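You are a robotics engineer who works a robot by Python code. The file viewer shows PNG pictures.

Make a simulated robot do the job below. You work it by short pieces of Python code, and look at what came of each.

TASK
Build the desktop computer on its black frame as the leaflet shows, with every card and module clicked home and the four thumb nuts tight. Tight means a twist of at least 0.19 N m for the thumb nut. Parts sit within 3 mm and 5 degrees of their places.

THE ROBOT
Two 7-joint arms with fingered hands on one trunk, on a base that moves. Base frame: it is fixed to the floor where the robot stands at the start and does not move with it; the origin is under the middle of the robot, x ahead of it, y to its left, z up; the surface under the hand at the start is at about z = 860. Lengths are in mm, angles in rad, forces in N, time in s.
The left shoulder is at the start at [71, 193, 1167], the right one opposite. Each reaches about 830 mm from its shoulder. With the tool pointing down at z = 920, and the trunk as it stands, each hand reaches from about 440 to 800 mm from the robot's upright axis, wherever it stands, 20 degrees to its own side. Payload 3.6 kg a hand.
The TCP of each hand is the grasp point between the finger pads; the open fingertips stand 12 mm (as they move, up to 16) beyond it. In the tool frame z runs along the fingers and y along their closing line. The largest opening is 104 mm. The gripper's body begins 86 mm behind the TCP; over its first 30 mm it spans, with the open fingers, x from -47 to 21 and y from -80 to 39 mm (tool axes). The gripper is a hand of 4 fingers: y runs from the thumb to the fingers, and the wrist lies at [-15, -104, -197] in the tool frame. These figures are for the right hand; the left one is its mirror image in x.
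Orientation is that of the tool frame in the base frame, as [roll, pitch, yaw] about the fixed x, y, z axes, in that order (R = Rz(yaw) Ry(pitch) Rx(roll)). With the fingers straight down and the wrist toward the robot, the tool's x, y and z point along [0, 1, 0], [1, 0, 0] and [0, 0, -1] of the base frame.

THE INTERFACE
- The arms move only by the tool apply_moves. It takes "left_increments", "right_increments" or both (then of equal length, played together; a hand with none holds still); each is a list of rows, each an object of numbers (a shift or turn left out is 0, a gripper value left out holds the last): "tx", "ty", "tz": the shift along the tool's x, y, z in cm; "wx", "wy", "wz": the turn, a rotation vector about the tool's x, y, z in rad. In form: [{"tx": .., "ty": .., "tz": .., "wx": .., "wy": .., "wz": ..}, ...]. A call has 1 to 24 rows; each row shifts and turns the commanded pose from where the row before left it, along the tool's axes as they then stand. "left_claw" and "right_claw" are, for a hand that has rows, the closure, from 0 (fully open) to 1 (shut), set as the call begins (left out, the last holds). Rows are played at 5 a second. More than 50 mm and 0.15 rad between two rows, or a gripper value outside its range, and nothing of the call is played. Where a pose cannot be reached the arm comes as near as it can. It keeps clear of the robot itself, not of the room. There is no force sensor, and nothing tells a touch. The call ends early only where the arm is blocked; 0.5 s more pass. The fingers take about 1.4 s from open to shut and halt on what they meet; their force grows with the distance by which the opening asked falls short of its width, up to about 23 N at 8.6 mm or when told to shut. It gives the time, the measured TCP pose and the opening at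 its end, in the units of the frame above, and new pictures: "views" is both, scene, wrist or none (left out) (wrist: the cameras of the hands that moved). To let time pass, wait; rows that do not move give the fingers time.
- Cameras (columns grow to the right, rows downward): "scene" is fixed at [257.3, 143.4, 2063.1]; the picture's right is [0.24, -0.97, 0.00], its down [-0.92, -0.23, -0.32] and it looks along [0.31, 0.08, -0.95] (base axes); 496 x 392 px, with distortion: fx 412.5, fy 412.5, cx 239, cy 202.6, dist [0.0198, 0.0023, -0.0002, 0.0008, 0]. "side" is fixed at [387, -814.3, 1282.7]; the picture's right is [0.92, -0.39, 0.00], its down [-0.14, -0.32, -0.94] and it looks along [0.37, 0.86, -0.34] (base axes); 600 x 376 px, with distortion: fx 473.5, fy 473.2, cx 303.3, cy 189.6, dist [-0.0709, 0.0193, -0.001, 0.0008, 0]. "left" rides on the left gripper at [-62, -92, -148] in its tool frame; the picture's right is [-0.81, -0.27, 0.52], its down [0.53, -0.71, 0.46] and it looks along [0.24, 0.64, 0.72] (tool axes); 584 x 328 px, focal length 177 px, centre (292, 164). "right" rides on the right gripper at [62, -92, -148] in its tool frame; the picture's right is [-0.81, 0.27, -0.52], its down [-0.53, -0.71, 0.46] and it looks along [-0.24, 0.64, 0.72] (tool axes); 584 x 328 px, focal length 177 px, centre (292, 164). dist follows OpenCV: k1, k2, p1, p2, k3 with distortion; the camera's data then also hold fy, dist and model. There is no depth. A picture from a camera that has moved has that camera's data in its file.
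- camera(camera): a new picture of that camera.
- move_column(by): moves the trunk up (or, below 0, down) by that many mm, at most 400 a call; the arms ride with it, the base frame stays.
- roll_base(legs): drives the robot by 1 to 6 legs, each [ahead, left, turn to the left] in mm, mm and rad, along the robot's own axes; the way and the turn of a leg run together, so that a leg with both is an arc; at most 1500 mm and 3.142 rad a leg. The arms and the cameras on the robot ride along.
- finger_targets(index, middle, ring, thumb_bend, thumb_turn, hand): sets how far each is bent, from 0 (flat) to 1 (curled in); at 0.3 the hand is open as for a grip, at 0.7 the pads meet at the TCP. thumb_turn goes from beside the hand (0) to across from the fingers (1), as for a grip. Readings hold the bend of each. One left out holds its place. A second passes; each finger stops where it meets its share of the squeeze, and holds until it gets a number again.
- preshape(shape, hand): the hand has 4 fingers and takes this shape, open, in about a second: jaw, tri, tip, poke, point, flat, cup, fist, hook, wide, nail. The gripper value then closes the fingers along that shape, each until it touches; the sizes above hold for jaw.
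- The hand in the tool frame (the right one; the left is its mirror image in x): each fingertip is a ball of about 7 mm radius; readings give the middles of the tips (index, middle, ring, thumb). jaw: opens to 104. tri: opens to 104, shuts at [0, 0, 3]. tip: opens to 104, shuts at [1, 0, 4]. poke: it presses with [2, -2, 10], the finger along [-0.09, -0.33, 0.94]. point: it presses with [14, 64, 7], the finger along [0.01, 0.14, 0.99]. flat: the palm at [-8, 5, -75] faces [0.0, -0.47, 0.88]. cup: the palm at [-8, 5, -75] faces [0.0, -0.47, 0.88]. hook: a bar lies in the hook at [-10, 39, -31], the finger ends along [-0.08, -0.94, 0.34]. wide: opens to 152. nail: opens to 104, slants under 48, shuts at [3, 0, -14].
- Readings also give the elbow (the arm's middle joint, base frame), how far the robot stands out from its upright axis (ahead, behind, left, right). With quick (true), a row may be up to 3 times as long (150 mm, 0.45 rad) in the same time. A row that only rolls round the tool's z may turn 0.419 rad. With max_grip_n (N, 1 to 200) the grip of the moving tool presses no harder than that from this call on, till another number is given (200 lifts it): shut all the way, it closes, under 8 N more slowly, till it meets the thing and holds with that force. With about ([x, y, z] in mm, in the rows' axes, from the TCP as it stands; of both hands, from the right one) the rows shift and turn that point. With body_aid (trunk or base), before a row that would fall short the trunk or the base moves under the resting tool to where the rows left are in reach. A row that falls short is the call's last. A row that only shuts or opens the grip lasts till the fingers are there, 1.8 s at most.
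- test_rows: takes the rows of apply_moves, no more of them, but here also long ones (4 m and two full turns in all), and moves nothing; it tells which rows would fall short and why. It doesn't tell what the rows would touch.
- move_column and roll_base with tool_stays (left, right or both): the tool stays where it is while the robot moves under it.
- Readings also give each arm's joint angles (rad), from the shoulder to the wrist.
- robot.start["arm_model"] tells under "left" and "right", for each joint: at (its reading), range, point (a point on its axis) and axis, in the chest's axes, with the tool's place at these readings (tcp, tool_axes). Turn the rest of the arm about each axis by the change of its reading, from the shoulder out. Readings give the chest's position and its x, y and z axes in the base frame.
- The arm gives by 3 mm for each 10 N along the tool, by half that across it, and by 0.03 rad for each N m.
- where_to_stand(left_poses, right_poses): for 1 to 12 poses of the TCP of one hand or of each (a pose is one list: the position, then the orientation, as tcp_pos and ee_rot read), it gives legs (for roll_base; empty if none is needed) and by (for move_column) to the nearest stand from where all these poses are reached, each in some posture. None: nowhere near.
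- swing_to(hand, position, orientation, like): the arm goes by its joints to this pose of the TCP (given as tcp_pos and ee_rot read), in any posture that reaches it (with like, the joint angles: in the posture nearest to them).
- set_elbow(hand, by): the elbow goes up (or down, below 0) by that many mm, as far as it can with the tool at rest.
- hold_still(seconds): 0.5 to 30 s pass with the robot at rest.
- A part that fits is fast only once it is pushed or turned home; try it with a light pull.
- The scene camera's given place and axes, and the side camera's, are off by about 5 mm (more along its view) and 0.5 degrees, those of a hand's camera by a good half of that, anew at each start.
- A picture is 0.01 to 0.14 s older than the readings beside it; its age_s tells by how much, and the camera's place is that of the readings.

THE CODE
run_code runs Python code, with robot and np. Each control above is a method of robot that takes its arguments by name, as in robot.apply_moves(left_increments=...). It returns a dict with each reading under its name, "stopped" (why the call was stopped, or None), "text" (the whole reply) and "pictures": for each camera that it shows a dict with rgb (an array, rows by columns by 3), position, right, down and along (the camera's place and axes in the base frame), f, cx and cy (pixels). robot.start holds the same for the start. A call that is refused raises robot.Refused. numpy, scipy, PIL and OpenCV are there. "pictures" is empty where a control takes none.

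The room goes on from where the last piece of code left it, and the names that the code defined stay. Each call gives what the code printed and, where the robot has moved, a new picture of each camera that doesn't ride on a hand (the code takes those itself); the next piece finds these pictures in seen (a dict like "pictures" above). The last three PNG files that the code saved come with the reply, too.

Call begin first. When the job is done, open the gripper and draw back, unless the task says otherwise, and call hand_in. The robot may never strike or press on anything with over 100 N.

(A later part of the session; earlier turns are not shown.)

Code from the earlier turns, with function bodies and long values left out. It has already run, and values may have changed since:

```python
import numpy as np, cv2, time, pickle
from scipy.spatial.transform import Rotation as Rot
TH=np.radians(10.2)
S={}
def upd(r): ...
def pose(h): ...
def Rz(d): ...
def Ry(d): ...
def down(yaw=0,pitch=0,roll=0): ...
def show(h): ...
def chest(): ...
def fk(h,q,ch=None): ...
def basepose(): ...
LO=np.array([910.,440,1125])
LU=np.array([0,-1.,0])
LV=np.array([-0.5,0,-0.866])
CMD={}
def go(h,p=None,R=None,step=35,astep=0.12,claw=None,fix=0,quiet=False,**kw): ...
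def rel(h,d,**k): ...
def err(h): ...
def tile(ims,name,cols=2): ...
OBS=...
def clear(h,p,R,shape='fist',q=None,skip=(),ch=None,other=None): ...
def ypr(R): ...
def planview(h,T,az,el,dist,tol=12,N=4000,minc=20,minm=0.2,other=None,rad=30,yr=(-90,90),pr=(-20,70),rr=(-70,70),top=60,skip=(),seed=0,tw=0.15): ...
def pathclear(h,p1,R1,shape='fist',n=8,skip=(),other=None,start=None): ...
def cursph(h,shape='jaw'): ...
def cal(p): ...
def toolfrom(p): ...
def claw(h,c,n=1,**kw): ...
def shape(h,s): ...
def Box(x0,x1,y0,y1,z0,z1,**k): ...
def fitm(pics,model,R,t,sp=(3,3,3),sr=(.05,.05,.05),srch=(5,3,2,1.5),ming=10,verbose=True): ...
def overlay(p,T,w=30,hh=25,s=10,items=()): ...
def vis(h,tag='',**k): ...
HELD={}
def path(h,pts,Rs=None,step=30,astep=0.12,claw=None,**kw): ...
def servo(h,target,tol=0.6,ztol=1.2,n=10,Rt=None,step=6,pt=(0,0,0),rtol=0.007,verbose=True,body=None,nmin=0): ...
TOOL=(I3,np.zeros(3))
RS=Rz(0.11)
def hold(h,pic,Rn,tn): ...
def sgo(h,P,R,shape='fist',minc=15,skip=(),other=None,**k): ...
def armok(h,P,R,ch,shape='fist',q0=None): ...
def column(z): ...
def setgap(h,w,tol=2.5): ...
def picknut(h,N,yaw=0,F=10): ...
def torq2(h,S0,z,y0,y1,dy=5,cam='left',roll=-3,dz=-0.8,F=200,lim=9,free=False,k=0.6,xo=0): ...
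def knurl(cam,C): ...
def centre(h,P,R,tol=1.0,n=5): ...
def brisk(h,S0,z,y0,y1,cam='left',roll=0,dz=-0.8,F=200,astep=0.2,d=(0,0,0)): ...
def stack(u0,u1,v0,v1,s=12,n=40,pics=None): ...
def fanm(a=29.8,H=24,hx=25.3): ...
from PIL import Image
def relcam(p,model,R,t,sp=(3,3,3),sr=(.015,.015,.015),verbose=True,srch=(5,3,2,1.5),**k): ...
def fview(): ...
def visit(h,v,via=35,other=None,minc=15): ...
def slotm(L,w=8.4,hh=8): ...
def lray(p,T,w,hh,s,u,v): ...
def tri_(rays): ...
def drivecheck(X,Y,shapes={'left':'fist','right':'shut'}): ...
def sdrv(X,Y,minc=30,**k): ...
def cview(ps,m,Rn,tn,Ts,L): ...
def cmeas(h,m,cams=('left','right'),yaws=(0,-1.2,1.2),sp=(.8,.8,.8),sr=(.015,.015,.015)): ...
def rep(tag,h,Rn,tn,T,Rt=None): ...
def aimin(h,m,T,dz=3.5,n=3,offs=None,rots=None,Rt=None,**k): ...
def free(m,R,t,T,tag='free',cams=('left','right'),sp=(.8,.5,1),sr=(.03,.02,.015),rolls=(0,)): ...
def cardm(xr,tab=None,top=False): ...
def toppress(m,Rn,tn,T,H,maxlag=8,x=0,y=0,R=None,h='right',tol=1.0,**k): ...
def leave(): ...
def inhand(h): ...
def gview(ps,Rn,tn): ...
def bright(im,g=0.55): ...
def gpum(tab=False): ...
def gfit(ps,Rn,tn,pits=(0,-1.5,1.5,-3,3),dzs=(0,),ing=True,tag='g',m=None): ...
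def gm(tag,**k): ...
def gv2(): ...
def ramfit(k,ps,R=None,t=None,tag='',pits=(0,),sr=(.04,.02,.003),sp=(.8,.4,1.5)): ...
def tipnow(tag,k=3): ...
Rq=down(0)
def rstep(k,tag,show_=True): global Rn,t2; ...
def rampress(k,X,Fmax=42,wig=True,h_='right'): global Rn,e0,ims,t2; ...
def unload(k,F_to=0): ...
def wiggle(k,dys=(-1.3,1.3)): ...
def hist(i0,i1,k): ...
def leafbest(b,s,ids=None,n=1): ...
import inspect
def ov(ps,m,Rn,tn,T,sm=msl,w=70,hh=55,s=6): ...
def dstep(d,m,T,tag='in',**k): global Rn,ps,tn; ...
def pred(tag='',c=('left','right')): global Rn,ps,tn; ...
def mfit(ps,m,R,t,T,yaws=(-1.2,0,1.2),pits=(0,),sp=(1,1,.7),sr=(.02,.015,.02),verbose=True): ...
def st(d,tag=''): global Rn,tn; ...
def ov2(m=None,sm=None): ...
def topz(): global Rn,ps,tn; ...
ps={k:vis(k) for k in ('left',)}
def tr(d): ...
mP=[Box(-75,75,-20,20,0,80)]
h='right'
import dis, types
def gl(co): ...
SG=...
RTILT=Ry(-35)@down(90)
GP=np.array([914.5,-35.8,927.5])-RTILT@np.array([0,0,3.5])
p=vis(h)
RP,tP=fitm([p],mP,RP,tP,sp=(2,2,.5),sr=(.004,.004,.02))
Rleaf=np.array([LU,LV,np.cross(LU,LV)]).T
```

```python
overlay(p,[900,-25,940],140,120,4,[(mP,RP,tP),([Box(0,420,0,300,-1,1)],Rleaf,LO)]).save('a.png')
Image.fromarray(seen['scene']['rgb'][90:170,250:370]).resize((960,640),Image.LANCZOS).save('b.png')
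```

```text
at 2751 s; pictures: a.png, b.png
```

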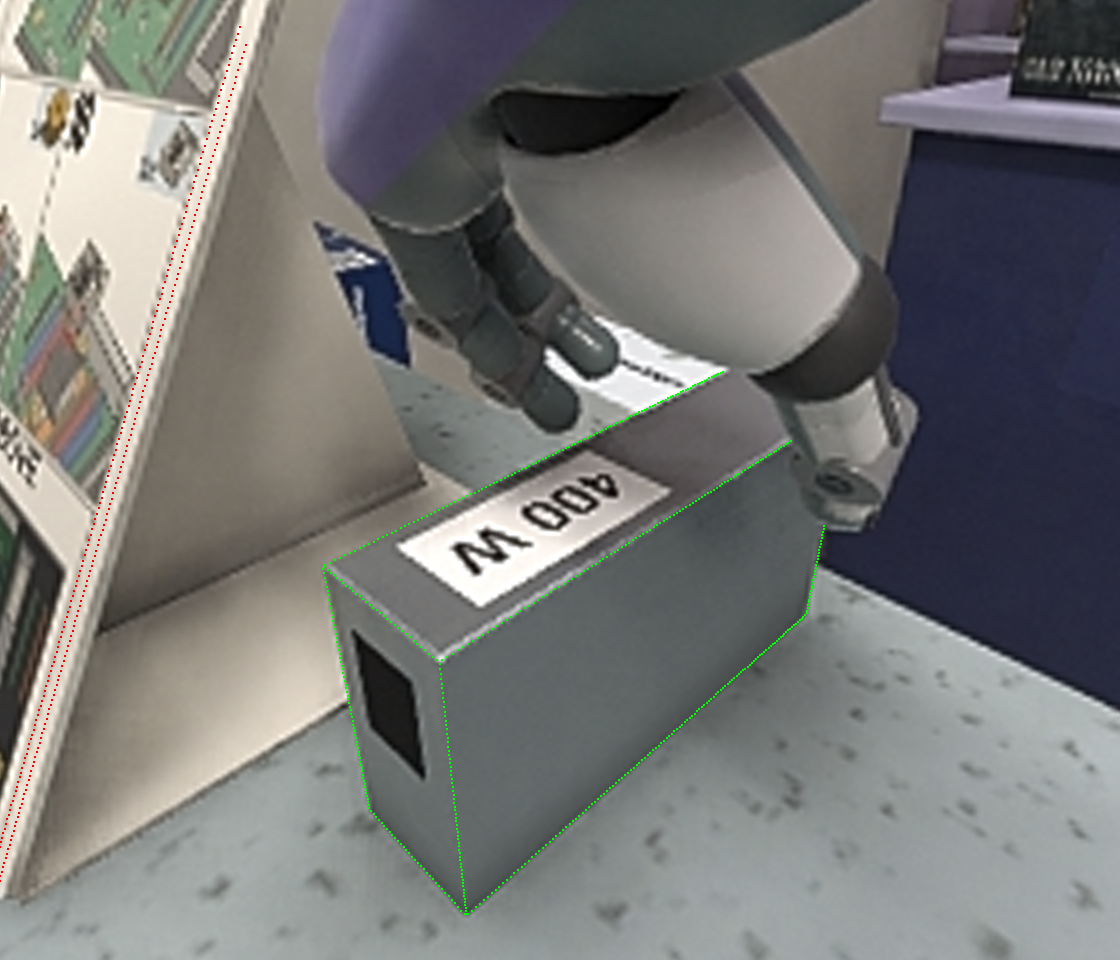

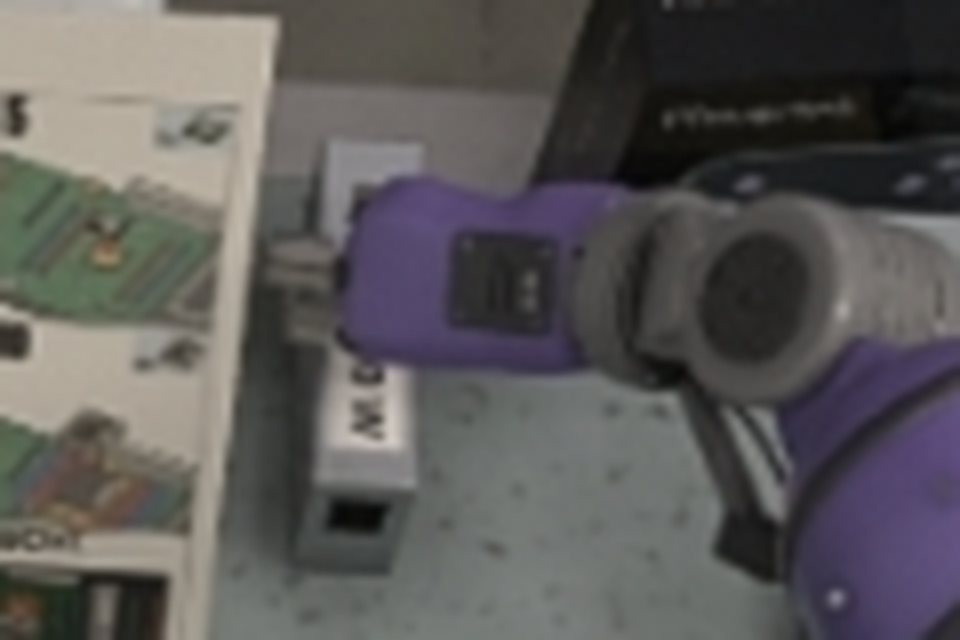

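```python
GP=tP+RP@[0,0,66.5]-RTILT@np.array([0,0,3.5])
servo(h,GP+[0,-3,29],body=TOOL,Rt=RTILT,tol=1.2,ztol=2,n=3,rtol=0.02)
go(h,CMD[h][0]+[0,1.5,-29],step=6,quiet=True)
p=vis(h); d_=p['tool'][0]-GP; print(d_,err(h))
if np.linalg.norm(d_)>1.8: rel(h,-d_,step=3,quiet=True)
p=vis(h); print(p['tool'][0]-GP); e_free=err(h)
claw(h,1,max_grip_n=23); upd(robot.hold_still(seconds=0.5)); show(h)
p=vis(h); Rn,tn=fitm([p],mP,RP,tP,sp=(1.5,1.5,.5),sr=(.01,.004,.02)); hold(h,p,Rn,tn); print(HELD[h][1],S['right_fingertips'],e_free,err(h))
overlay(p,[900,-25,920],120,100,4,[(mP,Rn,tn)]).save('a.png')
```

```text
servo 4 [-3.   0.1 -1.9] [-0.5  2.1 -1. ] [4.1 1.8 0. ] rot [ 2. -5.  1.]
[ 2.63761323 -1.42058562  0.81527434] [ 0.6 -0.3 -1.3 -0.2 -0.5  0.8]
[-1.10101522 -0.97995164 -1.3005028 ]
right pos [911.1 -35.2 929.4] ypr [ 90.1   0.3 -35. ] w 32.2 q [2.082, 0.279, -2.028, 0.791, -0.546, 0.583, 1.372] elb [ 548. -236. 1174.] t 2758.0
fit [913.65 -36.1  861.09] rot [ 0.2  0.2 -0.5] n [367] inl 0.77
[37.00316201 -0.19027807 58.33785506] [[8.4, 24.2, 4.0], [-9.2, 24.6, 4.4], [-25.5, -6.1, -65.8], [0.2, -25.3, 2.4]] [-0.5 -0.9 -1.6 -0.2 -0.5  0.8] [-0.5 -0.4 -1.7  0.6  1.5  3.3]
at 2758 s; pictures: scene, side, a.png
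```

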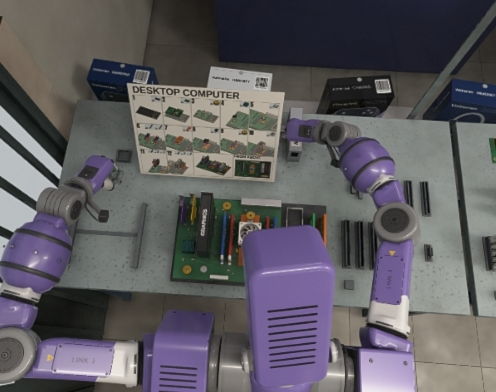

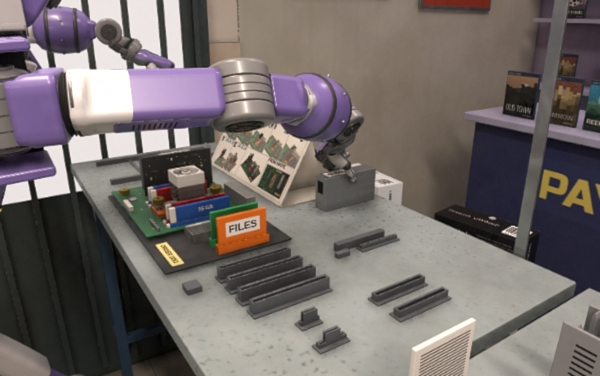

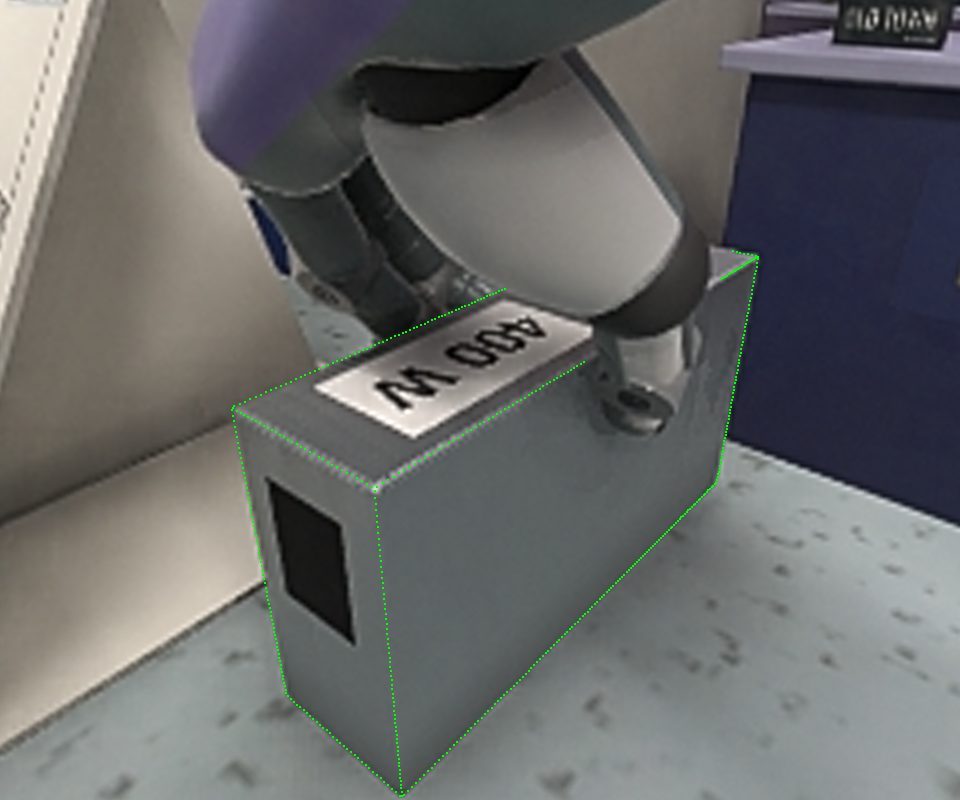

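```python
def pmeas(tag='',cams=('right',),sp=(1.5,1.5,1.5),sr=(.02,.03,.02),m=None,srch=(5,3,2,1.5)):
    global Rn,tn,ps
    ps={c_:vis(c_) for c_ in set(cams)|{h}}; P_,R_=ps[h]['tool']; Ri_,ti_=HELD[h]
    Rn,tn=fitm([ps[c_] for c_ in cams],m or mP,R_@Ri_,P_+R_@ti_,sp=sp,sr=sr,srch=srch,verbose=False); hold(h,ps[h],Rn,tn)
    ea=Rot.from_matrix(Rn).as_euler('ZYX',degrees=True)
    print(tag,tn.round(1),'ypr',ea.round(1),'tool',HELD[h][1].round(1),'err',err(h)[:3])
for i in range(3):
    rel(h,[0,0,4],step=2,quiet=True); pmeas('up')
print(S['right_fingertips'])
overlay(ps[h],tn+[0,0,50],120,100,4,[(mP,Rn,tn)]).save('a.png')
```

```text
up [913.3 -36.5 860.9] ypr [ 0.1  0.9 -1. ] tool [38.6 -0.7 57.1] err [ 0.1 -0.2 -5.6]
up [912.8 -35.7 864.8] ypr [-1.1  0.7  0.1] tool [40.  -0.8 58.3] err [ 0.6 -0.4 -4.1]
up [913.2 -36.  871.6] ypr [-0.9  1.  -0. ] tool [39.1 -0.2 58.3] err [ 1.2 -0.2 -1.2]
[[8.8, 23.5, 3.6], [-9.1, 22.8, 4.1], [-25.2, -4.3, -64.8], [2.0, -26.8, 3.0]]
at 2760 s; pictures: scene, side, a.png
```

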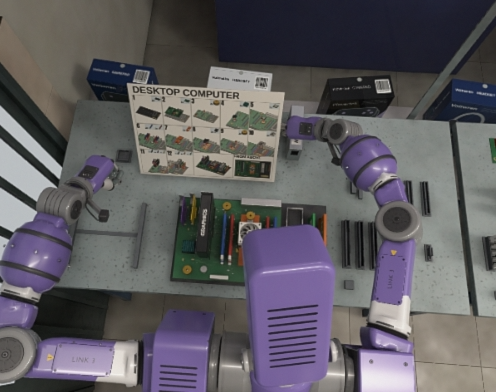

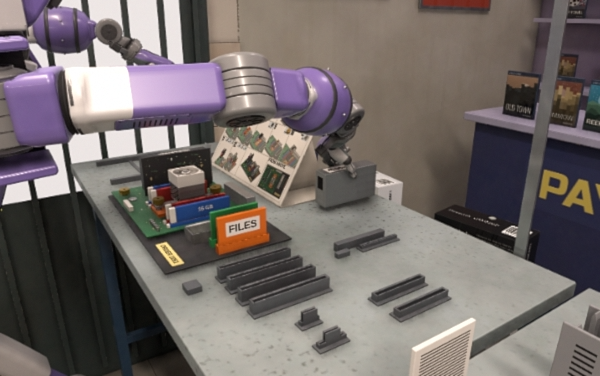

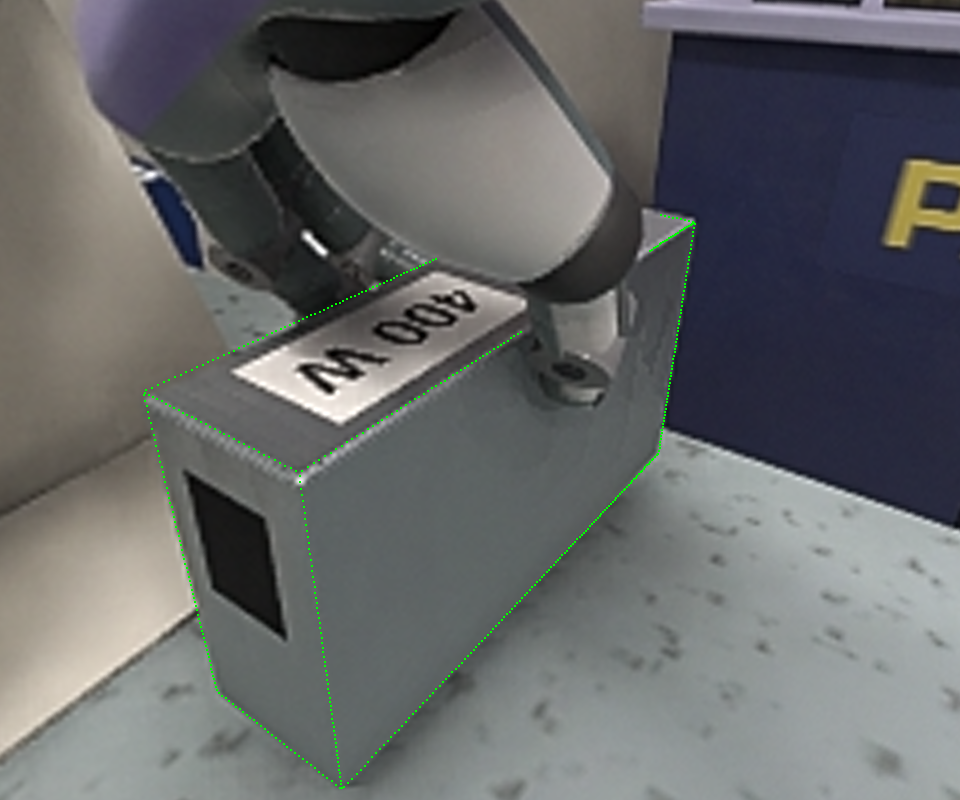

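```python
del OBS['psu']
def carry(tgt,Rtgt,step=8,astep=0.05,minc=15,shape_='shut'):
    Ri_,ti_=HELD[h]; Rc_=Rtgt@Ri_.T; Pc_=np.array(tgt,float)-Rc_@ti_
    c_=sgo(h,Pc_,Rc_,shape_,minc=minc,step=step,astep=astep); print('  clear',c_)
sgo(h,CMD[h][0]+[-5,-40,3],CMD[h][1],'shut',minc=0,step=8); pmeas('a')
carry([860,-105,876],Rz(10)); pmeas('b'); show(h)
carry([778,-105,876],Rz(50)); pmeas('c'); show(h)
print(S['right_fingertips'])
overlay(ps[h],tn+[0,0,50],120,100,4,[(mP,Rn,tn)]).save('a.png')
```

```text
a [907.6 -76.2 875.5] ypr [ 0.   0.3 -0.6] tool [39.5 -0.1 59.5] err [-0.3  0.1 -0. ]
  clear ((48.0, 'leaf'), np.float64(0.54), np.float64(0.0))
b [ 859.1 -107.3  875.7] ypr [10.1  0.   0.1] tool [39.  -0.1 60. ] err [-1.  -1.2 -1.1]
right pos [ 856.9 -107.4  946.3] ypr [ 99.9   0.5 -35.4] w 31.5 q [2.135, 0.599, -1.967, 1.117, -0.565, 0.684, 1.19] elb [ 514. -332. 1187.] t 2764.0
  clear ((72.6, 'table'), np.float64(0.63), np.float64(0.0))
c [ 777.7 -107.7  876.8] ypr [50.9 -0.  -0.6] tool [37.6 -0.4 59.9] err [-1.  -2.6 -0.9]
right pos [ 775.3 -110.1  946.5] ypr [139.9   0.5 -35.3] w 31.1 q [2.051, 0.592, -1.819, 0.969, -0.539, 1.335, 0.644] elb [ 514. -326. 1168.] t 2767.1
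[[8.7, 23.5, 4.2], [-8.9, 24.8, 4.4], [-25.2, -4.3, -64.8], [0.4, -25.9, 3.1]]
at 2767 s; pictures: scene, side, a.png
```

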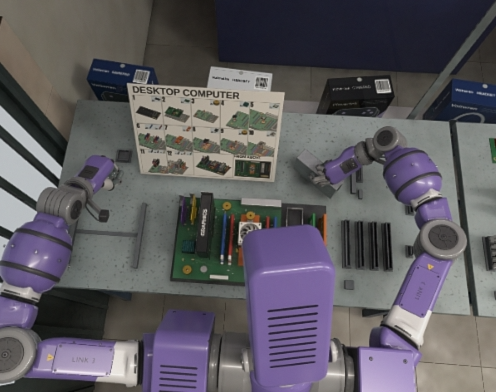

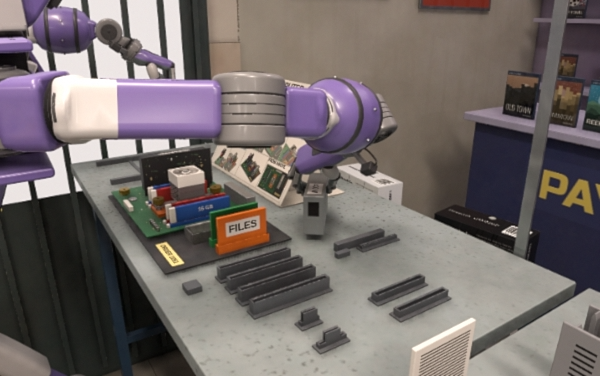

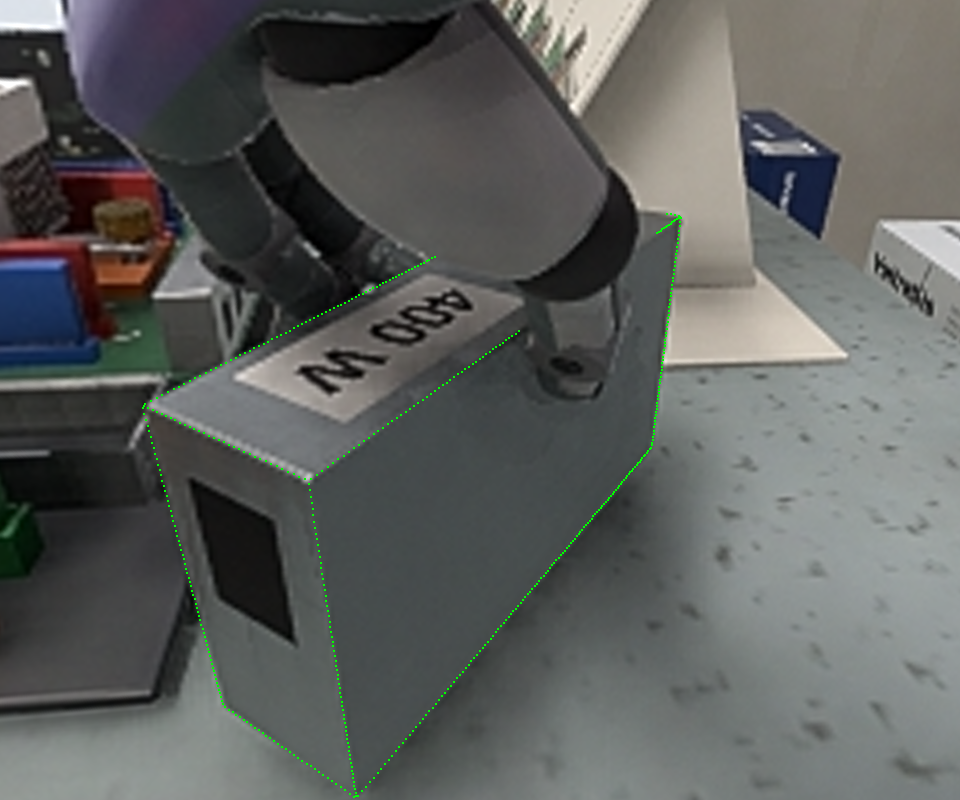

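```python
carry([772,-103,874],Rz(62)); pmeas('d'); show(h)
e0z=err(h)[2]
rel(h,[0,0,-(tn[2]-861)+3],step=4,quiet=True); pmeas('e')
for i in range(5):
    rel(h,[0,0,-2],step=2,quiet=True); pmeas('dn')
    if err(h)[2]>e0z+1.8: break
overlay(ps[h],tn+[0,0,50],120,100,4,[(mP,Rn,tn)]).save('a.png')
```

```text
clear ((70.0, 'table'), np.float64(0.44), np.float64(0.0))
d [ 772.5 -106.1  873.6] ypr [62.5 -0.  -0.6] tool [36.5 -1.5 58.4] err [-0.8 -1.  -1.2]
right pos [ 770.1 -107.9  943.4] ypr [150.9   1.1 -35.4] w 31.2 q [2.018, 0.464, -1.803, 0.728, -0.545, 1.578, 0.466] elb [ 532. -289. 1160.] t 2768.4
e [ 771.9 -106.2  863.5] ypr [61.6  0.1  0.1] tool [38.2 -0.5 58.1] err [-0.9 -0.8 -2.1]
dn [ 771.9 -106.8  862.1] ypr [61.5  0.1  0.1] tool [39.1 -0.4 59.3] err [ 0.1 -0.8 -1. ]
dn [ 772.1 -106.5  861.4] ypr [61.5  0.2  0. ] tool [39.5 -0.9 58.1] err [-0.4 -0.8  0.5]
dn [ 772.  -106.5  861.2] ypr [61.5  0.2 -0.3] tool [38.3 -1.4 57.6] err [-0.8 -0.5  2.2]
at 2771 s; pictures: scene, side, a.png
```

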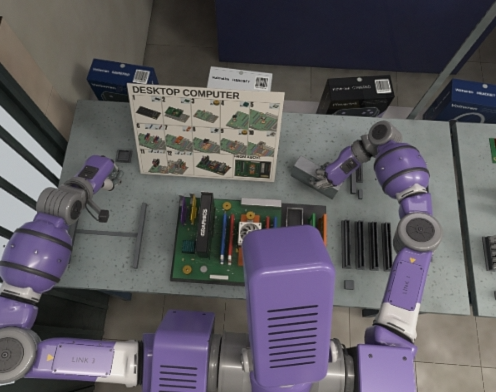

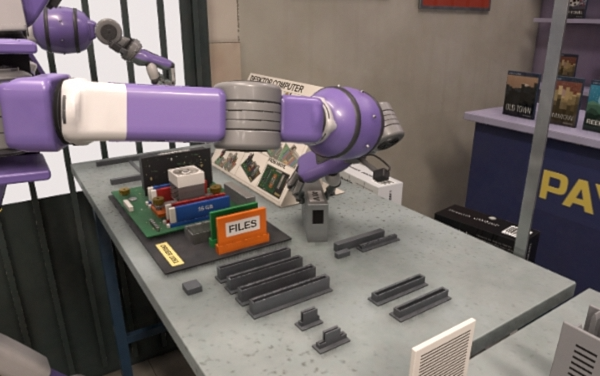

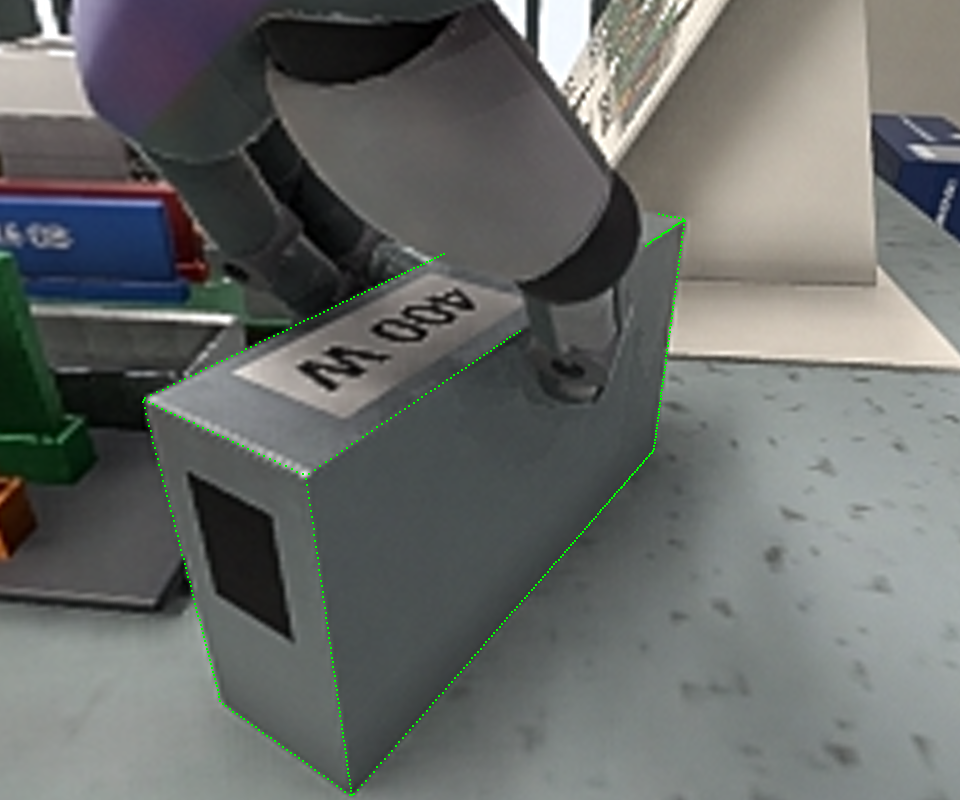

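```python
rel(h,[0,0,1.5],step=2,quiet=True)
setgap(h,64,tol=4)
rel(h,[0,0,40],step=8,quiet=True)
p=vis(h); RP,tP=fitm([p],mP,Rz(61.5),np.array([772,-106.5,861.]),sp=(2,2,.5),sr=(.004,.004,.03))
OBS['psu2']=(715,830,-185,-28,860,941)
rel(h,[0,0,40],step=15,quiet=True)
for P_,R_ in [([790,-110,1030.],Rz(20)@Ry(-30)@down(90)),([790,-110,1030.],down(60,15)),([780,-108,1020.],down(20,5)),([772,-106,1000.],down(-10))]:
    P_=np.array(P_); print(pathclear(h,P_,R_,'shut')); sgo(h,P_,R_,'shut',minc=20); show(h)
```

```text
gap 64.9 65.2; fit [ 771.88 -106.24  860.85] rot [61.3  0.1 -0.2] n [431] inl 0.94
((57.4, 'psu2'), np.float64(0.46), np.float64(0.0))
right pos [ 788.7 -110.1 1028.7] ypr [110.    0.  -30.1] w 65.2 q [2.307, 0.719, -1.95, 1.318, -0.628, 0.929, 1.3] elb [ 484. -362. 1238.] t 2777.5
((75.0, 'psu2'), np.float64(0.45), np.float64(0.0))
right pos [ 790.1 -110.6 1028.8] ypr [60.  14.9 -0.1] w 65.2 q [2.423, 0.749, -2.162, 1.421, -0.496, 0.597, 2.162] elb [ 473. -370. 1260.] t 2779.7
((67.0, 'psu2'), np.float64(0.0), np.float64(197.3))
Traceback (most recent call last):
  File "code398", line 8, in <module>
    P_=np.array(P_); print(pathclear(h,P_,R_,'shut')); sgo(h,P_,R_,'shut',minc=20); show(h)
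                                                       ~~~^^^^^^^^^^^^^^^^^^^^^^^^
  File "code165", line 4, in sgo
    if c[0][0]<minc or c[2]>1.0 or c[1]<0.08: raise RuntimeError(('no way',h,c))
                                              ^^^^^^^^^^^^^^^^^^^^^^^^^^^^^^^^^^
RuntimeError: ('no way', 'right', ((67.0, 'psu2'), np.float64(0.0), np.float64(197.3)))
at 2780 s; pictures: scene, side
```

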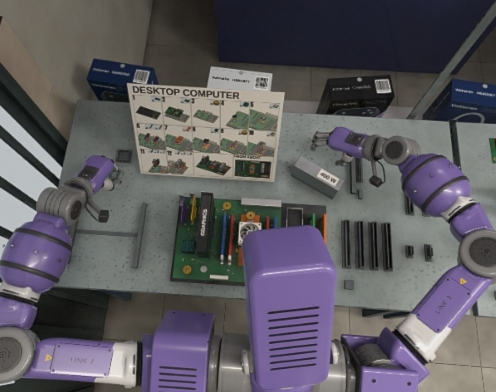

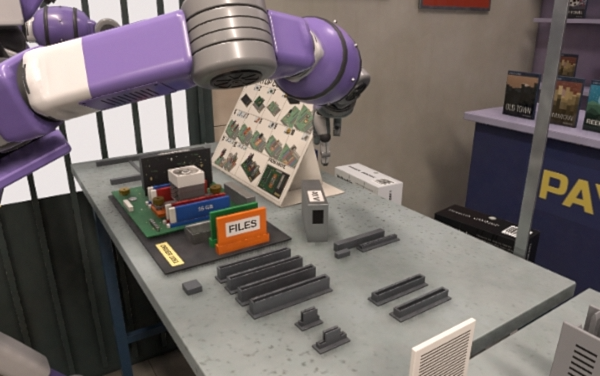

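```python
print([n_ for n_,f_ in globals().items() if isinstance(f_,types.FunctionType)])
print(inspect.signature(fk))
qa=np.array(S['right_joint angles']); out=fk(h,qa); print([np.shape(o_) for o_ in out], out[0], pose(h)[0])
```

```text
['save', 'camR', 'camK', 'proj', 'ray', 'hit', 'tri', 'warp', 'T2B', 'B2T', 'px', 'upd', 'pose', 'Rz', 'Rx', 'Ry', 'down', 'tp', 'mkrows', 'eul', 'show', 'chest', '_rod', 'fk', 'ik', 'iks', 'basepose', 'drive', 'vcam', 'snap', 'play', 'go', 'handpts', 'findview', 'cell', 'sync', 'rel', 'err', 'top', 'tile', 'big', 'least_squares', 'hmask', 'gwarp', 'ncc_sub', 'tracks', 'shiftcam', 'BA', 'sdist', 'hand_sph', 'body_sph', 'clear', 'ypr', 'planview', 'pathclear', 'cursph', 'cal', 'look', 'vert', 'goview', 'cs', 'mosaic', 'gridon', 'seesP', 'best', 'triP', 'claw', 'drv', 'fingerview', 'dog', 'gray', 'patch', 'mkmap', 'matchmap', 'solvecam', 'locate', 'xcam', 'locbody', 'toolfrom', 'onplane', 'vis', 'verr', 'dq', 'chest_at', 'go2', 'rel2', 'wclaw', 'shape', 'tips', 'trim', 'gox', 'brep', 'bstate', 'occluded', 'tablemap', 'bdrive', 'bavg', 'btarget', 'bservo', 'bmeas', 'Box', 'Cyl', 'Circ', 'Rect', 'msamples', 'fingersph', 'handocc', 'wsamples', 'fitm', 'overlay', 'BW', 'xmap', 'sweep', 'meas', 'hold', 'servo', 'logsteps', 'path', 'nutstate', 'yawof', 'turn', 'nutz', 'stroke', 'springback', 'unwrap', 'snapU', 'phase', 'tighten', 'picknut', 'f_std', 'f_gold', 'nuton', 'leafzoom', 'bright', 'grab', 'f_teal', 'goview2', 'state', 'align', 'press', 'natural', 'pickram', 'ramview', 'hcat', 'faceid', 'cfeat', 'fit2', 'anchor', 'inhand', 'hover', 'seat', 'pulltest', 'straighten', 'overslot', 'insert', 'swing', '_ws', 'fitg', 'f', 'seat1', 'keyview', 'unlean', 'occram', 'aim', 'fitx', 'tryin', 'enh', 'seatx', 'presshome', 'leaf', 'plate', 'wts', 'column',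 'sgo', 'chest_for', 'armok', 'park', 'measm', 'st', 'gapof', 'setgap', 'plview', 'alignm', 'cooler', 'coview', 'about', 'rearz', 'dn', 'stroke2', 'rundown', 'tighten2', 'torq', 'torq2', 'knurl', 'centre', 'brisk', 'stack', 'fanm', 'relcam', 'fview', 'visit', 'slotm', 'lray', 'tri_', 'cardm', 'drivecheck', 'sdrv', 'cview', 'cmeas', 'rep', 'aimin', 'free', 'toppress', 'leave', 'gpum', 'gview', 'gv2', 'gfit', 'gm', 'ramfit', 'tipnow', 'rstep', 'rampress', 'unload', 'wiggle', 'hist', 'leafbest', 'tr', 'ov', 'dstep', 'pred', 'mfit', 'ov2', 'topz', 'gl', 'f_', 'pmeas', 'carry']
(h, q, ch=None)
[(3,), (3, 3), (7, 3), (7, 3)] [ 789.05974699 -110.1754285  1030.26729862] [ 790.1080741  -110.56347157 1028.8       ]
at 2780 s; pictures: none, as the robot has not moved
```

```python
qb=np.array([2.25,0.75,-1.95,1.55,-0.3,-0.8,1.9]); qc=armok(h,np.array([772,-106,1010.]),down(-28.5),chest(),'shut')[4]; print(qc)
WAY=[]
for q1_,q2_ in ((qa,qb),(qb,qc)):
    for s_ in np.linspace(0,1,9)[1:]:
        q_=q1_+(q2_-q1_)*s_; o_=fk(h,q_); WAY.append((o_[0],o_[1])); print(q_.round(2),o_[0].round(0),ypr(o_[1]),clear(h,o_[0],o_[1],'shut',q=q_))
```

```text
[ 2.97 -0.2  -2.57  2.13  0.51  0.33  3.  ]
[ 2.4   0.75 -2.14  1.44 -0.47  0.42  2.13] [ 818. -100. 1044.] [56.7 21.8 -4.6] (88.1, 'psu2')
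[ 2.38  0.75 -2.11  1.45 -0.45  0.25  2.1 ] [ 845.  -95. 1061.] [53.1 28.4 -8.5] (94.2, 'leaf')
[ 2.36  0.75 -2.08  1.47 -0.42  0.07  2.06] [ 869.  -96. 1079.] [ 49.1  34.7 -12.1] (93.4, 'leaf')
[ 2.34  0.75 -2.06  1.49 -0.4  -0.1   2.03] [ 890. -103. 1098.] [ 44.7  40.8 -15.1] (99.1, 'leaf')
[ 2.31  0.75 -2.03  1.5  -0.37 -0.28  2.  ] [ 907. -115. 1117.] [ 39.5  46.5 -17.5] (113.3, 'leaf')
[ 2.29  0.75 -2.    1.52 -0.35 -0.45  1.97] [ 920. -132. 1134.] [ 33.5  51.8 -19.1] (134.3, 'leaf')
[ 2.27  0.75 -1.98  1.53 -0.32 -0.63  1.93] [ 927. -154. 1149.] [ 26.2  56.5 -19.6] (159.0, 'leaf')
[ 2.25  0.75 -1.95  1.55 -0.3  -0.8   1.9 ] [ 930. -179. 1161.] [ 17.5  60.6 -18.8] (157.4, 'psu2')
[ 2.34  0.63 -2.03  1.62 -0.2  -0.66  2.04] [ 899.  -57. 1148.] [21.3 54.6 -4.4] (65.8, 'leaf')
[ 2.43  0.51 -2.1   1.7  -0.1  -0.52  2.17] [ 844.   42. 1126.] [26.8 46.1  6.4] (30.6, 'leaf')
[ 2.52  0.39 -2.18  1.77  0.   -0.38  2.31] [ 773.  113. 1097.] [32.5 35.3 14.6] (71.4, 'leaf')
[ 2.61  0.28 -2.26  1.84  0.11 -0.24  2.45] [ 696.  154. 1062.] [37.2 22.6 20.8] (75.4, 'gpuin')
[ 2.7   0.16 -2.34  1.91  0.21 -0.09  2.59] [ 623.  166. 1027.] [40.1  8.3 25.5] (35.3, 'gpuin')
[ 2.79  0.04 -2.42  1.98  0.31  0.05  2.72] [557. 154. 996.] [40.4 -6.9 28.4] (19.4, 'cooler')
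[ 2.88 -0.08 -2.49  2.06  0.41  0.19  2.86] [502. 128. 973.] [ 37.1 -22.3  29. ] (-5.6, 'cooler')
[ 2.97 -0.2  -2.57  2.13  0.51  0.33  3.  ] [459.  93. 958.] [ 28.5 -36.8  25.7] (4.2, 'cooler')
at 2780 s; pictures: none, as the robot has not moved
```

```python
path(h,[w_[0] for w_ in WAY[:7]],[w_[1] for w_ in WAY[:7]],step=20,astep=0.1); show(h)
for P_,R_ in [([850,-130,1080.],down(0,35)),([790,-110,1040.],down(-15,10)),([772,-106,1000.],down(-28.5))]:
    P_=np.array(P_); print(pathclear(h,P_,R_,'shut')); sgo(h,P_,R_,'shut',minc=20); show(h)
```

```text
right pos [ 926.4 -156.  1148.3] ypr [ 26.5  56.7 -19.7] w 65.3 q [2.379, 0.73, -2.105, 1.548, -0.333, -0.644, 2.035] elb [ 480. -365. 1242.] t 2783.2
((122.0, 'psu2'), np.float64(0.45), np.float64(0.0))
right pos [ 849.4 -132.1 1077.6] ypr [ 0.3 35.3 -0.3] w 65.3 q [2.478, 0.717, -2.124, 1.84, 0.403, -0.934, 1.751] elb [ 478. -360. 1266.] t 2784.7
((85.9, 'psu2'), np.float64(0.45), np.float64(0.0))
right pos [ 788.6 -111.9 1038.9] ypr [-14.8  10.2  -0.3] w 65.3 q [2.508, 0.559, -2.072, 1.78, 1.038, -1.194, 1.635] elb [ 495. -319. 1290.] t 2786.8
((47.0, 'psu2'), np.float64(0.47), np.float64(0.0))
right pos [ 770.7 -107.3  996.5] ypr [-28.4   0.2   0.3] w 65.3 q [2.45, 0.483, -2.066, 1.688, 1.225, -1.302, 1.759] elb [ 514. -299. 1275.] t 2788.0
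at 2788 s; pictures: scene, side
```

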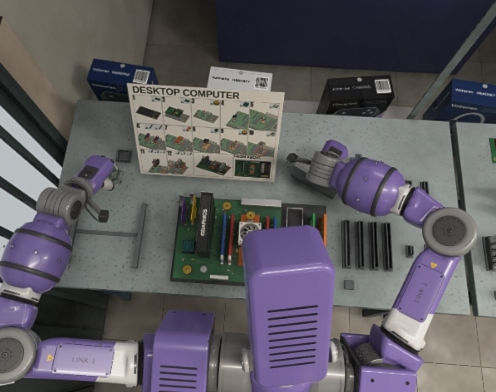

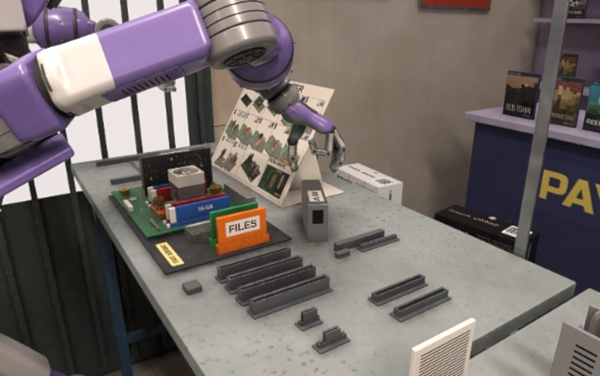

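```python
p=vis(h); RP,tP=fitm([p],mP,Rz(-118.7),tP,sp=(2,2,.5),sr=(.004,.004,.03))
yawP=Rot.from_matrix(RP).as_euler('ZYX',degrees=True)[0]; RG=down(yawP+90)
GP=tP+[0,0,70.5]
servo(h,GP+[0,0,28],body=TOOL,Rt=RG,tol=1.2,ztol=2,n=3,rtol=0.02)
p=vis(h); RP,tP=fitm([p],mP,RP,tP,sp=(2,2,.5),sr=(.004,.004,.03)); GP=tP+[0,0,70.5]
d_=p['tool'][0]-GP; print(d_)
go(h,CMD[h][0]-d_,step=6,quiet=True)
p=vis(h); d_=p['tool'][0]-GP; print(d_,err(h))
if np.linalg.norm(d_)>1.8: rel(h,-d_*0.7,step=3,quiet=True)
p=vis(h); print(p['tool'][0]-GP); e_free=err(h)
claw(h,1,max_grip_n=23); upd(robot.hold_still(seconds=0.5)); show(h)
p=vis(h); Rn,tn=fitm([p],mP,RP,tP,sp=(1.5,1.5,.5),sr=(.01,.004,.02)); hold(h,p,Rn,tn); print(HELD[h][1],S['right_fingertips'],e_free,err(h))
for i in range(3):
    rel(h,[0,0,4],step=2,quiet=True); pmeas('up')
overlay(ps[h],tn+[0,0,50],120,100,4,[(mP,Rn,tn)]).save('a.png')
```

```text
fit [ 771.77 -106.27  860.82] rot [-118.7    0.    -0. ] n [323] inl 0.87
servo 4 [1.2 0.1 1.6] [-2.   0.2  1.8] [-1.3  1.1 -0.2] rot [-1.  3. -4.]
fit [ 771.75 -106.18  860.74] rot [-118.5    0.1   -0.2] n [278] inl 0.9
[-1.21259892  1.00618292 27.88950676]
[ 0.5046365  -0.32277687 -2.05888818] [-1.9 -1.3 -3.1  3.  -1.2 -2.6]
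[ 1.61709738  0.17966722 -0.38060796]
right pos [ 773.7 -106.7  929.9] ypr [-28.9  -0.1   0.1] w 31.2 q [2.349, 0.452, -2.119, 1.662, 1.129, -1.241, 1.848] elb [ 523. -290. 1240.] t 2795.9
fit [ 771.69 -106.01  860.45] rot [-118.6    0.2   -0.2] n [316] inl 0.91
[-0.7746778  -1.33956982 70.32479865] [[9.1, 23.0, 4.6], [-9.8, 23.4, 4.4], [-25.3, -6.7, -64.3], [0.0, -25.8, 2.8]] [-0.5 -0.7 -3.6  3.  -1.2 -2.6] [-0.4 -0.7 -3.7  2.  -3.  -2.6]
up [ 771.1 -105.   862.1] ypr [-118.7    0.1   -0.7] tool [-0.2 -3.1 73.4] err [ 0.   0.5 -3.1]
up [ 772.1 -106.5  868.7] ypr [-118.7   -0.1   -0.9] tool [-0.6 -0.4 71.1] err [-0.2 -0.4 -2.3]
up [ 772.2 -105.6  872.6] ypr [-118.8    0.1   -0.9] tool [-0.9 -2.8 70.9] err [ 0.4 -0.1 -2. ]
at 2799 s; pictures: scene, side, a.png
```

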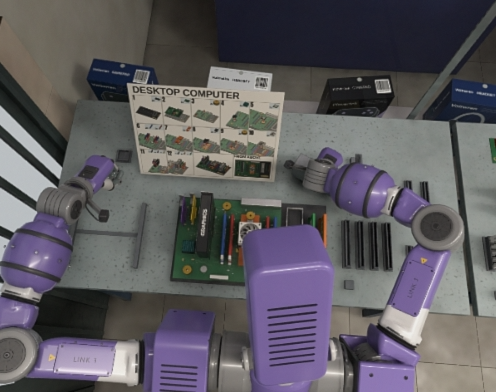

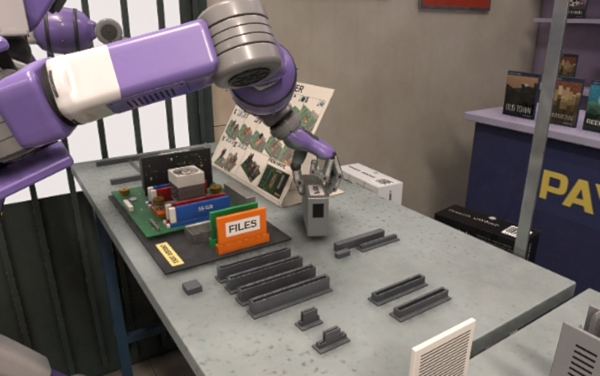

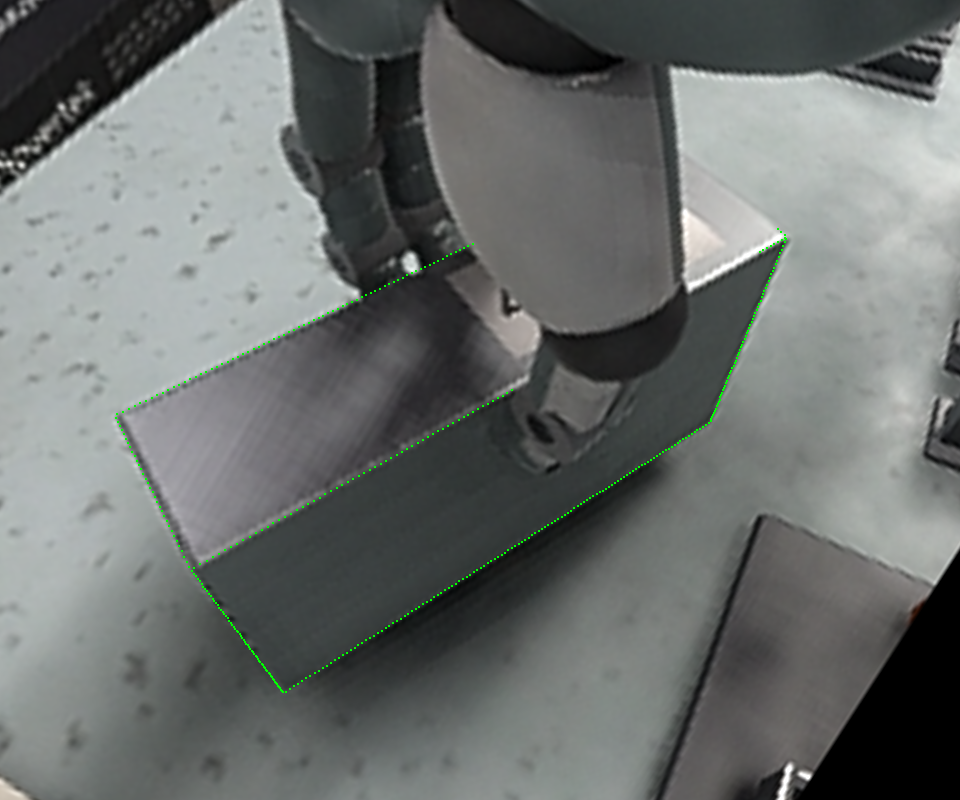

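```python
del OBS['psu2']
carry([780,-106,886],Rz(-118)); 
for y_ in (-80,-40,0):
    carry([780,-106,886],Rz(y_)); pmeas(str(y_)); show(h)
print(S['right_fingertips'])
overlay(ps[h],tn+[0,0,50],120,100,4,[(mP,Rn,tn)]).save('a.png')
```

```text
clear ((75.0, 'table'), np.float64(0.45), np.float64(0.0))
  clear ((85.1, 'table'), np.float64(0.45), np.float64(0.0))
-80 [ 778.8 -105.7  884.9] ypr [-79.9  -0.2   0.6] tool [-0.9 -1.2 71.8] err [-2.3  0.3 -0.8]
right pos [ 779.3 -104.2  956.2] ypr [ 9.9  0.8 -0.2] w 29.6 q [2.414, 0.632, -2.14, 1.716, 1.178, -0.803, 1.143] elb [ 496. -343. 1252.] t 2802.7
  clear ((83.6, 'leaf'), np.float64(0.45), np.float64(0.0))
-40 [ 779.1 -106.5  884.8] ypr [-39.4  -0.2   0.6] tool [-2.2 -2.  70.8] err [-1.   1.1 -3. ]
right pos [ 778.7 -103.7  954.8] ypr [49.6  0.5  0.1] w 29.3 q [2.25, 0.719, -1.936, 1.492, 1.873, -0.703, -0.215] elb [ 487. -361. 1212.] t 2806.1
  clear ((76.6, 'leaf'), np.float64(0.63), np.float64(0.0))
0 [ 778.  -106.1  883.4] ypr [-0.2  0.2 -0.3] tool [-0.9 -1.9 72.4] err [-0.3 -0.9 -1.9]
right pos [ 777.7 -104.9  954.9] ypr [89.2  0.1  0.1] w 29.4 q [2.04, 0.552, -1.634, 1.031, 2.197, -1.227, -1.206] elb [ 523. -317. 1169.] t 2809.2
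[[8.9, 21.9, 4.3], [-9.8, 23.4, 4.4], [-24.6, -4.4, -65.8], [0.0, -27.5, 3.6]]
at 2809 s; pictures: scene, side, a.png
```

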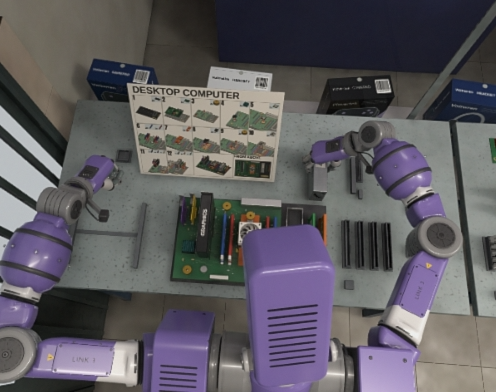

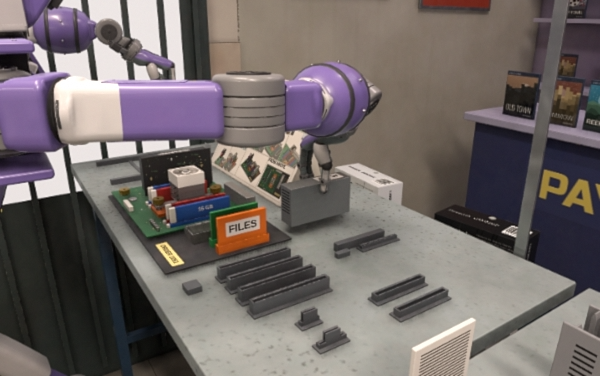

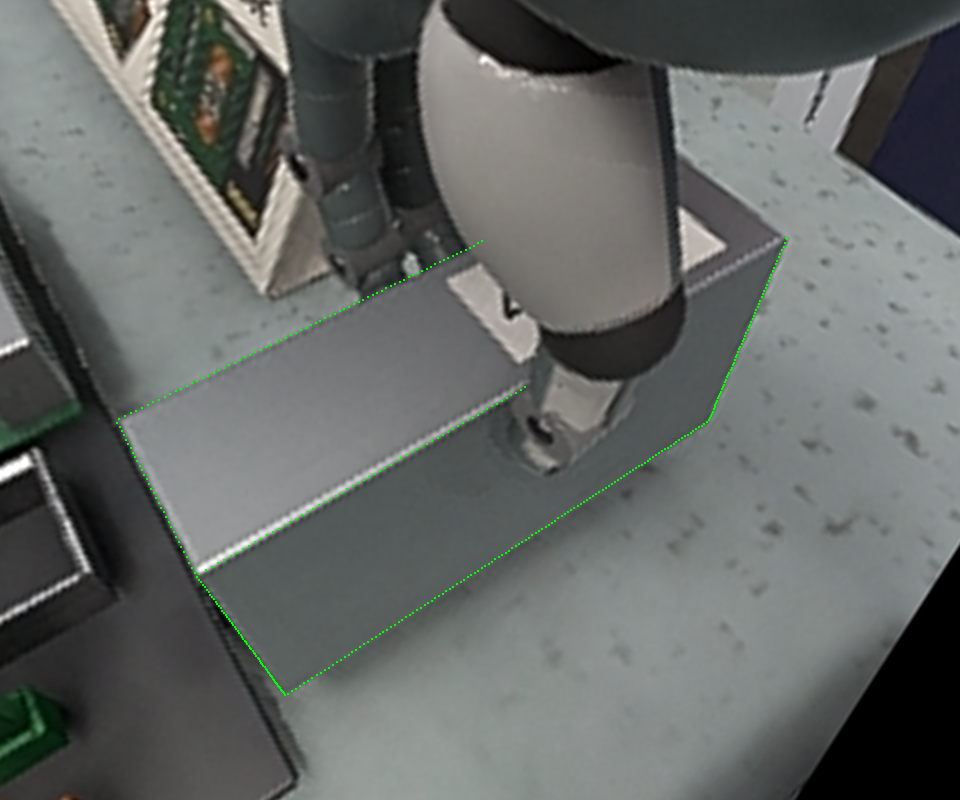

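```python
carry([770,-90,965],RS,step=12); carry([690,-50,965],RS,step=12); pmeas('hi')
column(1290); show('left'); show('right'); pmeas('col')
for hh_ in ('left','right'): print(hh_,clear(hh_,*pose(hh_)[:2],'shut'))
sdrv(74,-115)
pmeas('drv'); print(S['right_fingertips'])
```

```text
clear ((76.5, 'leaf'), np.float64(0.64), np.float64(0.0))
  clear ((90.8, 'leaf'), np.float64(0.64), np.float64(0.0))
hi [689.2 -50.  964.2] ypr [-0.  -0.1 -0.1] tool [-0.2 -0.7 70.9] err [-0.   0.2 -2.2]
chest [ 181.   17. 1291.]
left pos [ 656.2  446.1 1077. ] ypr [-10.5  10.    0.2] w 0.1 q [0.616, 1.51, -0.433, 1.763, 1.461, -0.709, 0.058] elb [ 238.  521. 1268.] t 2815.3
right pos [ 688.8  -48.9 1033.5] ypr [89.3  0.6 -0.2] w 29.2 q [1.815, 0.59, -1.763, 1.344, 2.178, -0.981, -1.035] elb [ 471. -325. 1281.] t 2815.3
col [689.7 -50.3 963.3] ypr [ 1.   0.1 -0.2] tool [-1.2 -0.6 70.7] err [0. 0. 0.]
left (174.2, 'leaf')
right (95.5, 'gdrv')
drive clear [(118.3, 'gpuin'), (81.6, 'gdrv')]
base [  68.7 -109.4   -0.1]
drv [ 587.7 -176.2  963.6] ypr [-0.4  1.   0.5] tool [-0.1 -3.2 71. ] err [0. 0. 0.]
[[8.9, 21.9, 4.3], [-7.9, 22.3, 4.3], [-24.6, -4.4, -65.8], [0.2, -26.8, 2.1]]
at 2818 s; pictures: scene, side
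```

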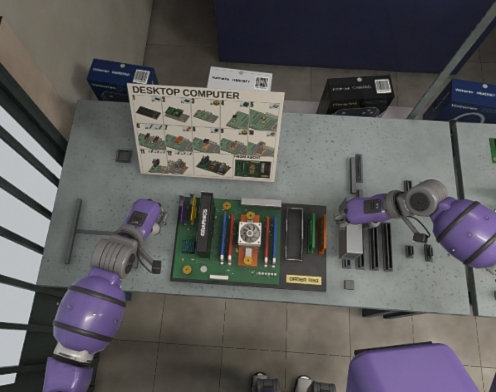

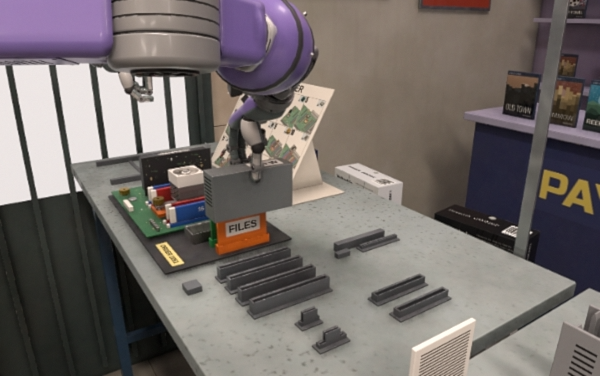

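```python
carry([595.6,-44.2,965],RS,step=12); pmeas('over')
carry([595.6,-44.2,912],RS,step=8); pmeas('hov'); show(h)
OBS['psu3']=(517,675,-68,-20,860,992)
oth=cursph('right','shut')
v=planview('left',np.array([525,-44,915.]),180,18,(120,220),rad=55,minc=28,other=oth,tol=14)
if v: print(pathclear('left',v[0]+[0,40,70],v[1],other=oth))
```

```text
clear ((83.7, 'odrv'), np.float64(0.65), np.float64(0.0))
over [593.8 -44.  963.7] ypr [ 1.6  0.2 -0.5] tool [-0.8 -2.2 71.4] err [-1.7  0.3 -0.4]
  clear ((44.2, 'gdrv'), np.float64(0.65), np.float64(0.0))
hov [593.8 -45.3 910.8] ypr [-0.7  0.1  0.2] tool [ 0.8 -2.4 73.1] err [ 0.7 -0.6  0.5]
right pos [593.5 -43.1 983.9] ypr [88.6  0.7 -2.2] w 28.9 q [1.717, 0.253, -1.789, 1.161, 2.073, -0.803, -0.894] elb [ 405. -352. 1253.] t 2822.3
view left res 1.59 [ 522.   41. 1010.] [-4.8 69.9 20. ] q [ 0.49  0.68 -1.16  1.98 -1.42 -1.4   1.63] clear (43.7, 'psu3')
((85.7, 'other'), np.float64(0.14), np.float64(0.0))
at 2822 s; pictures: scene, side
```

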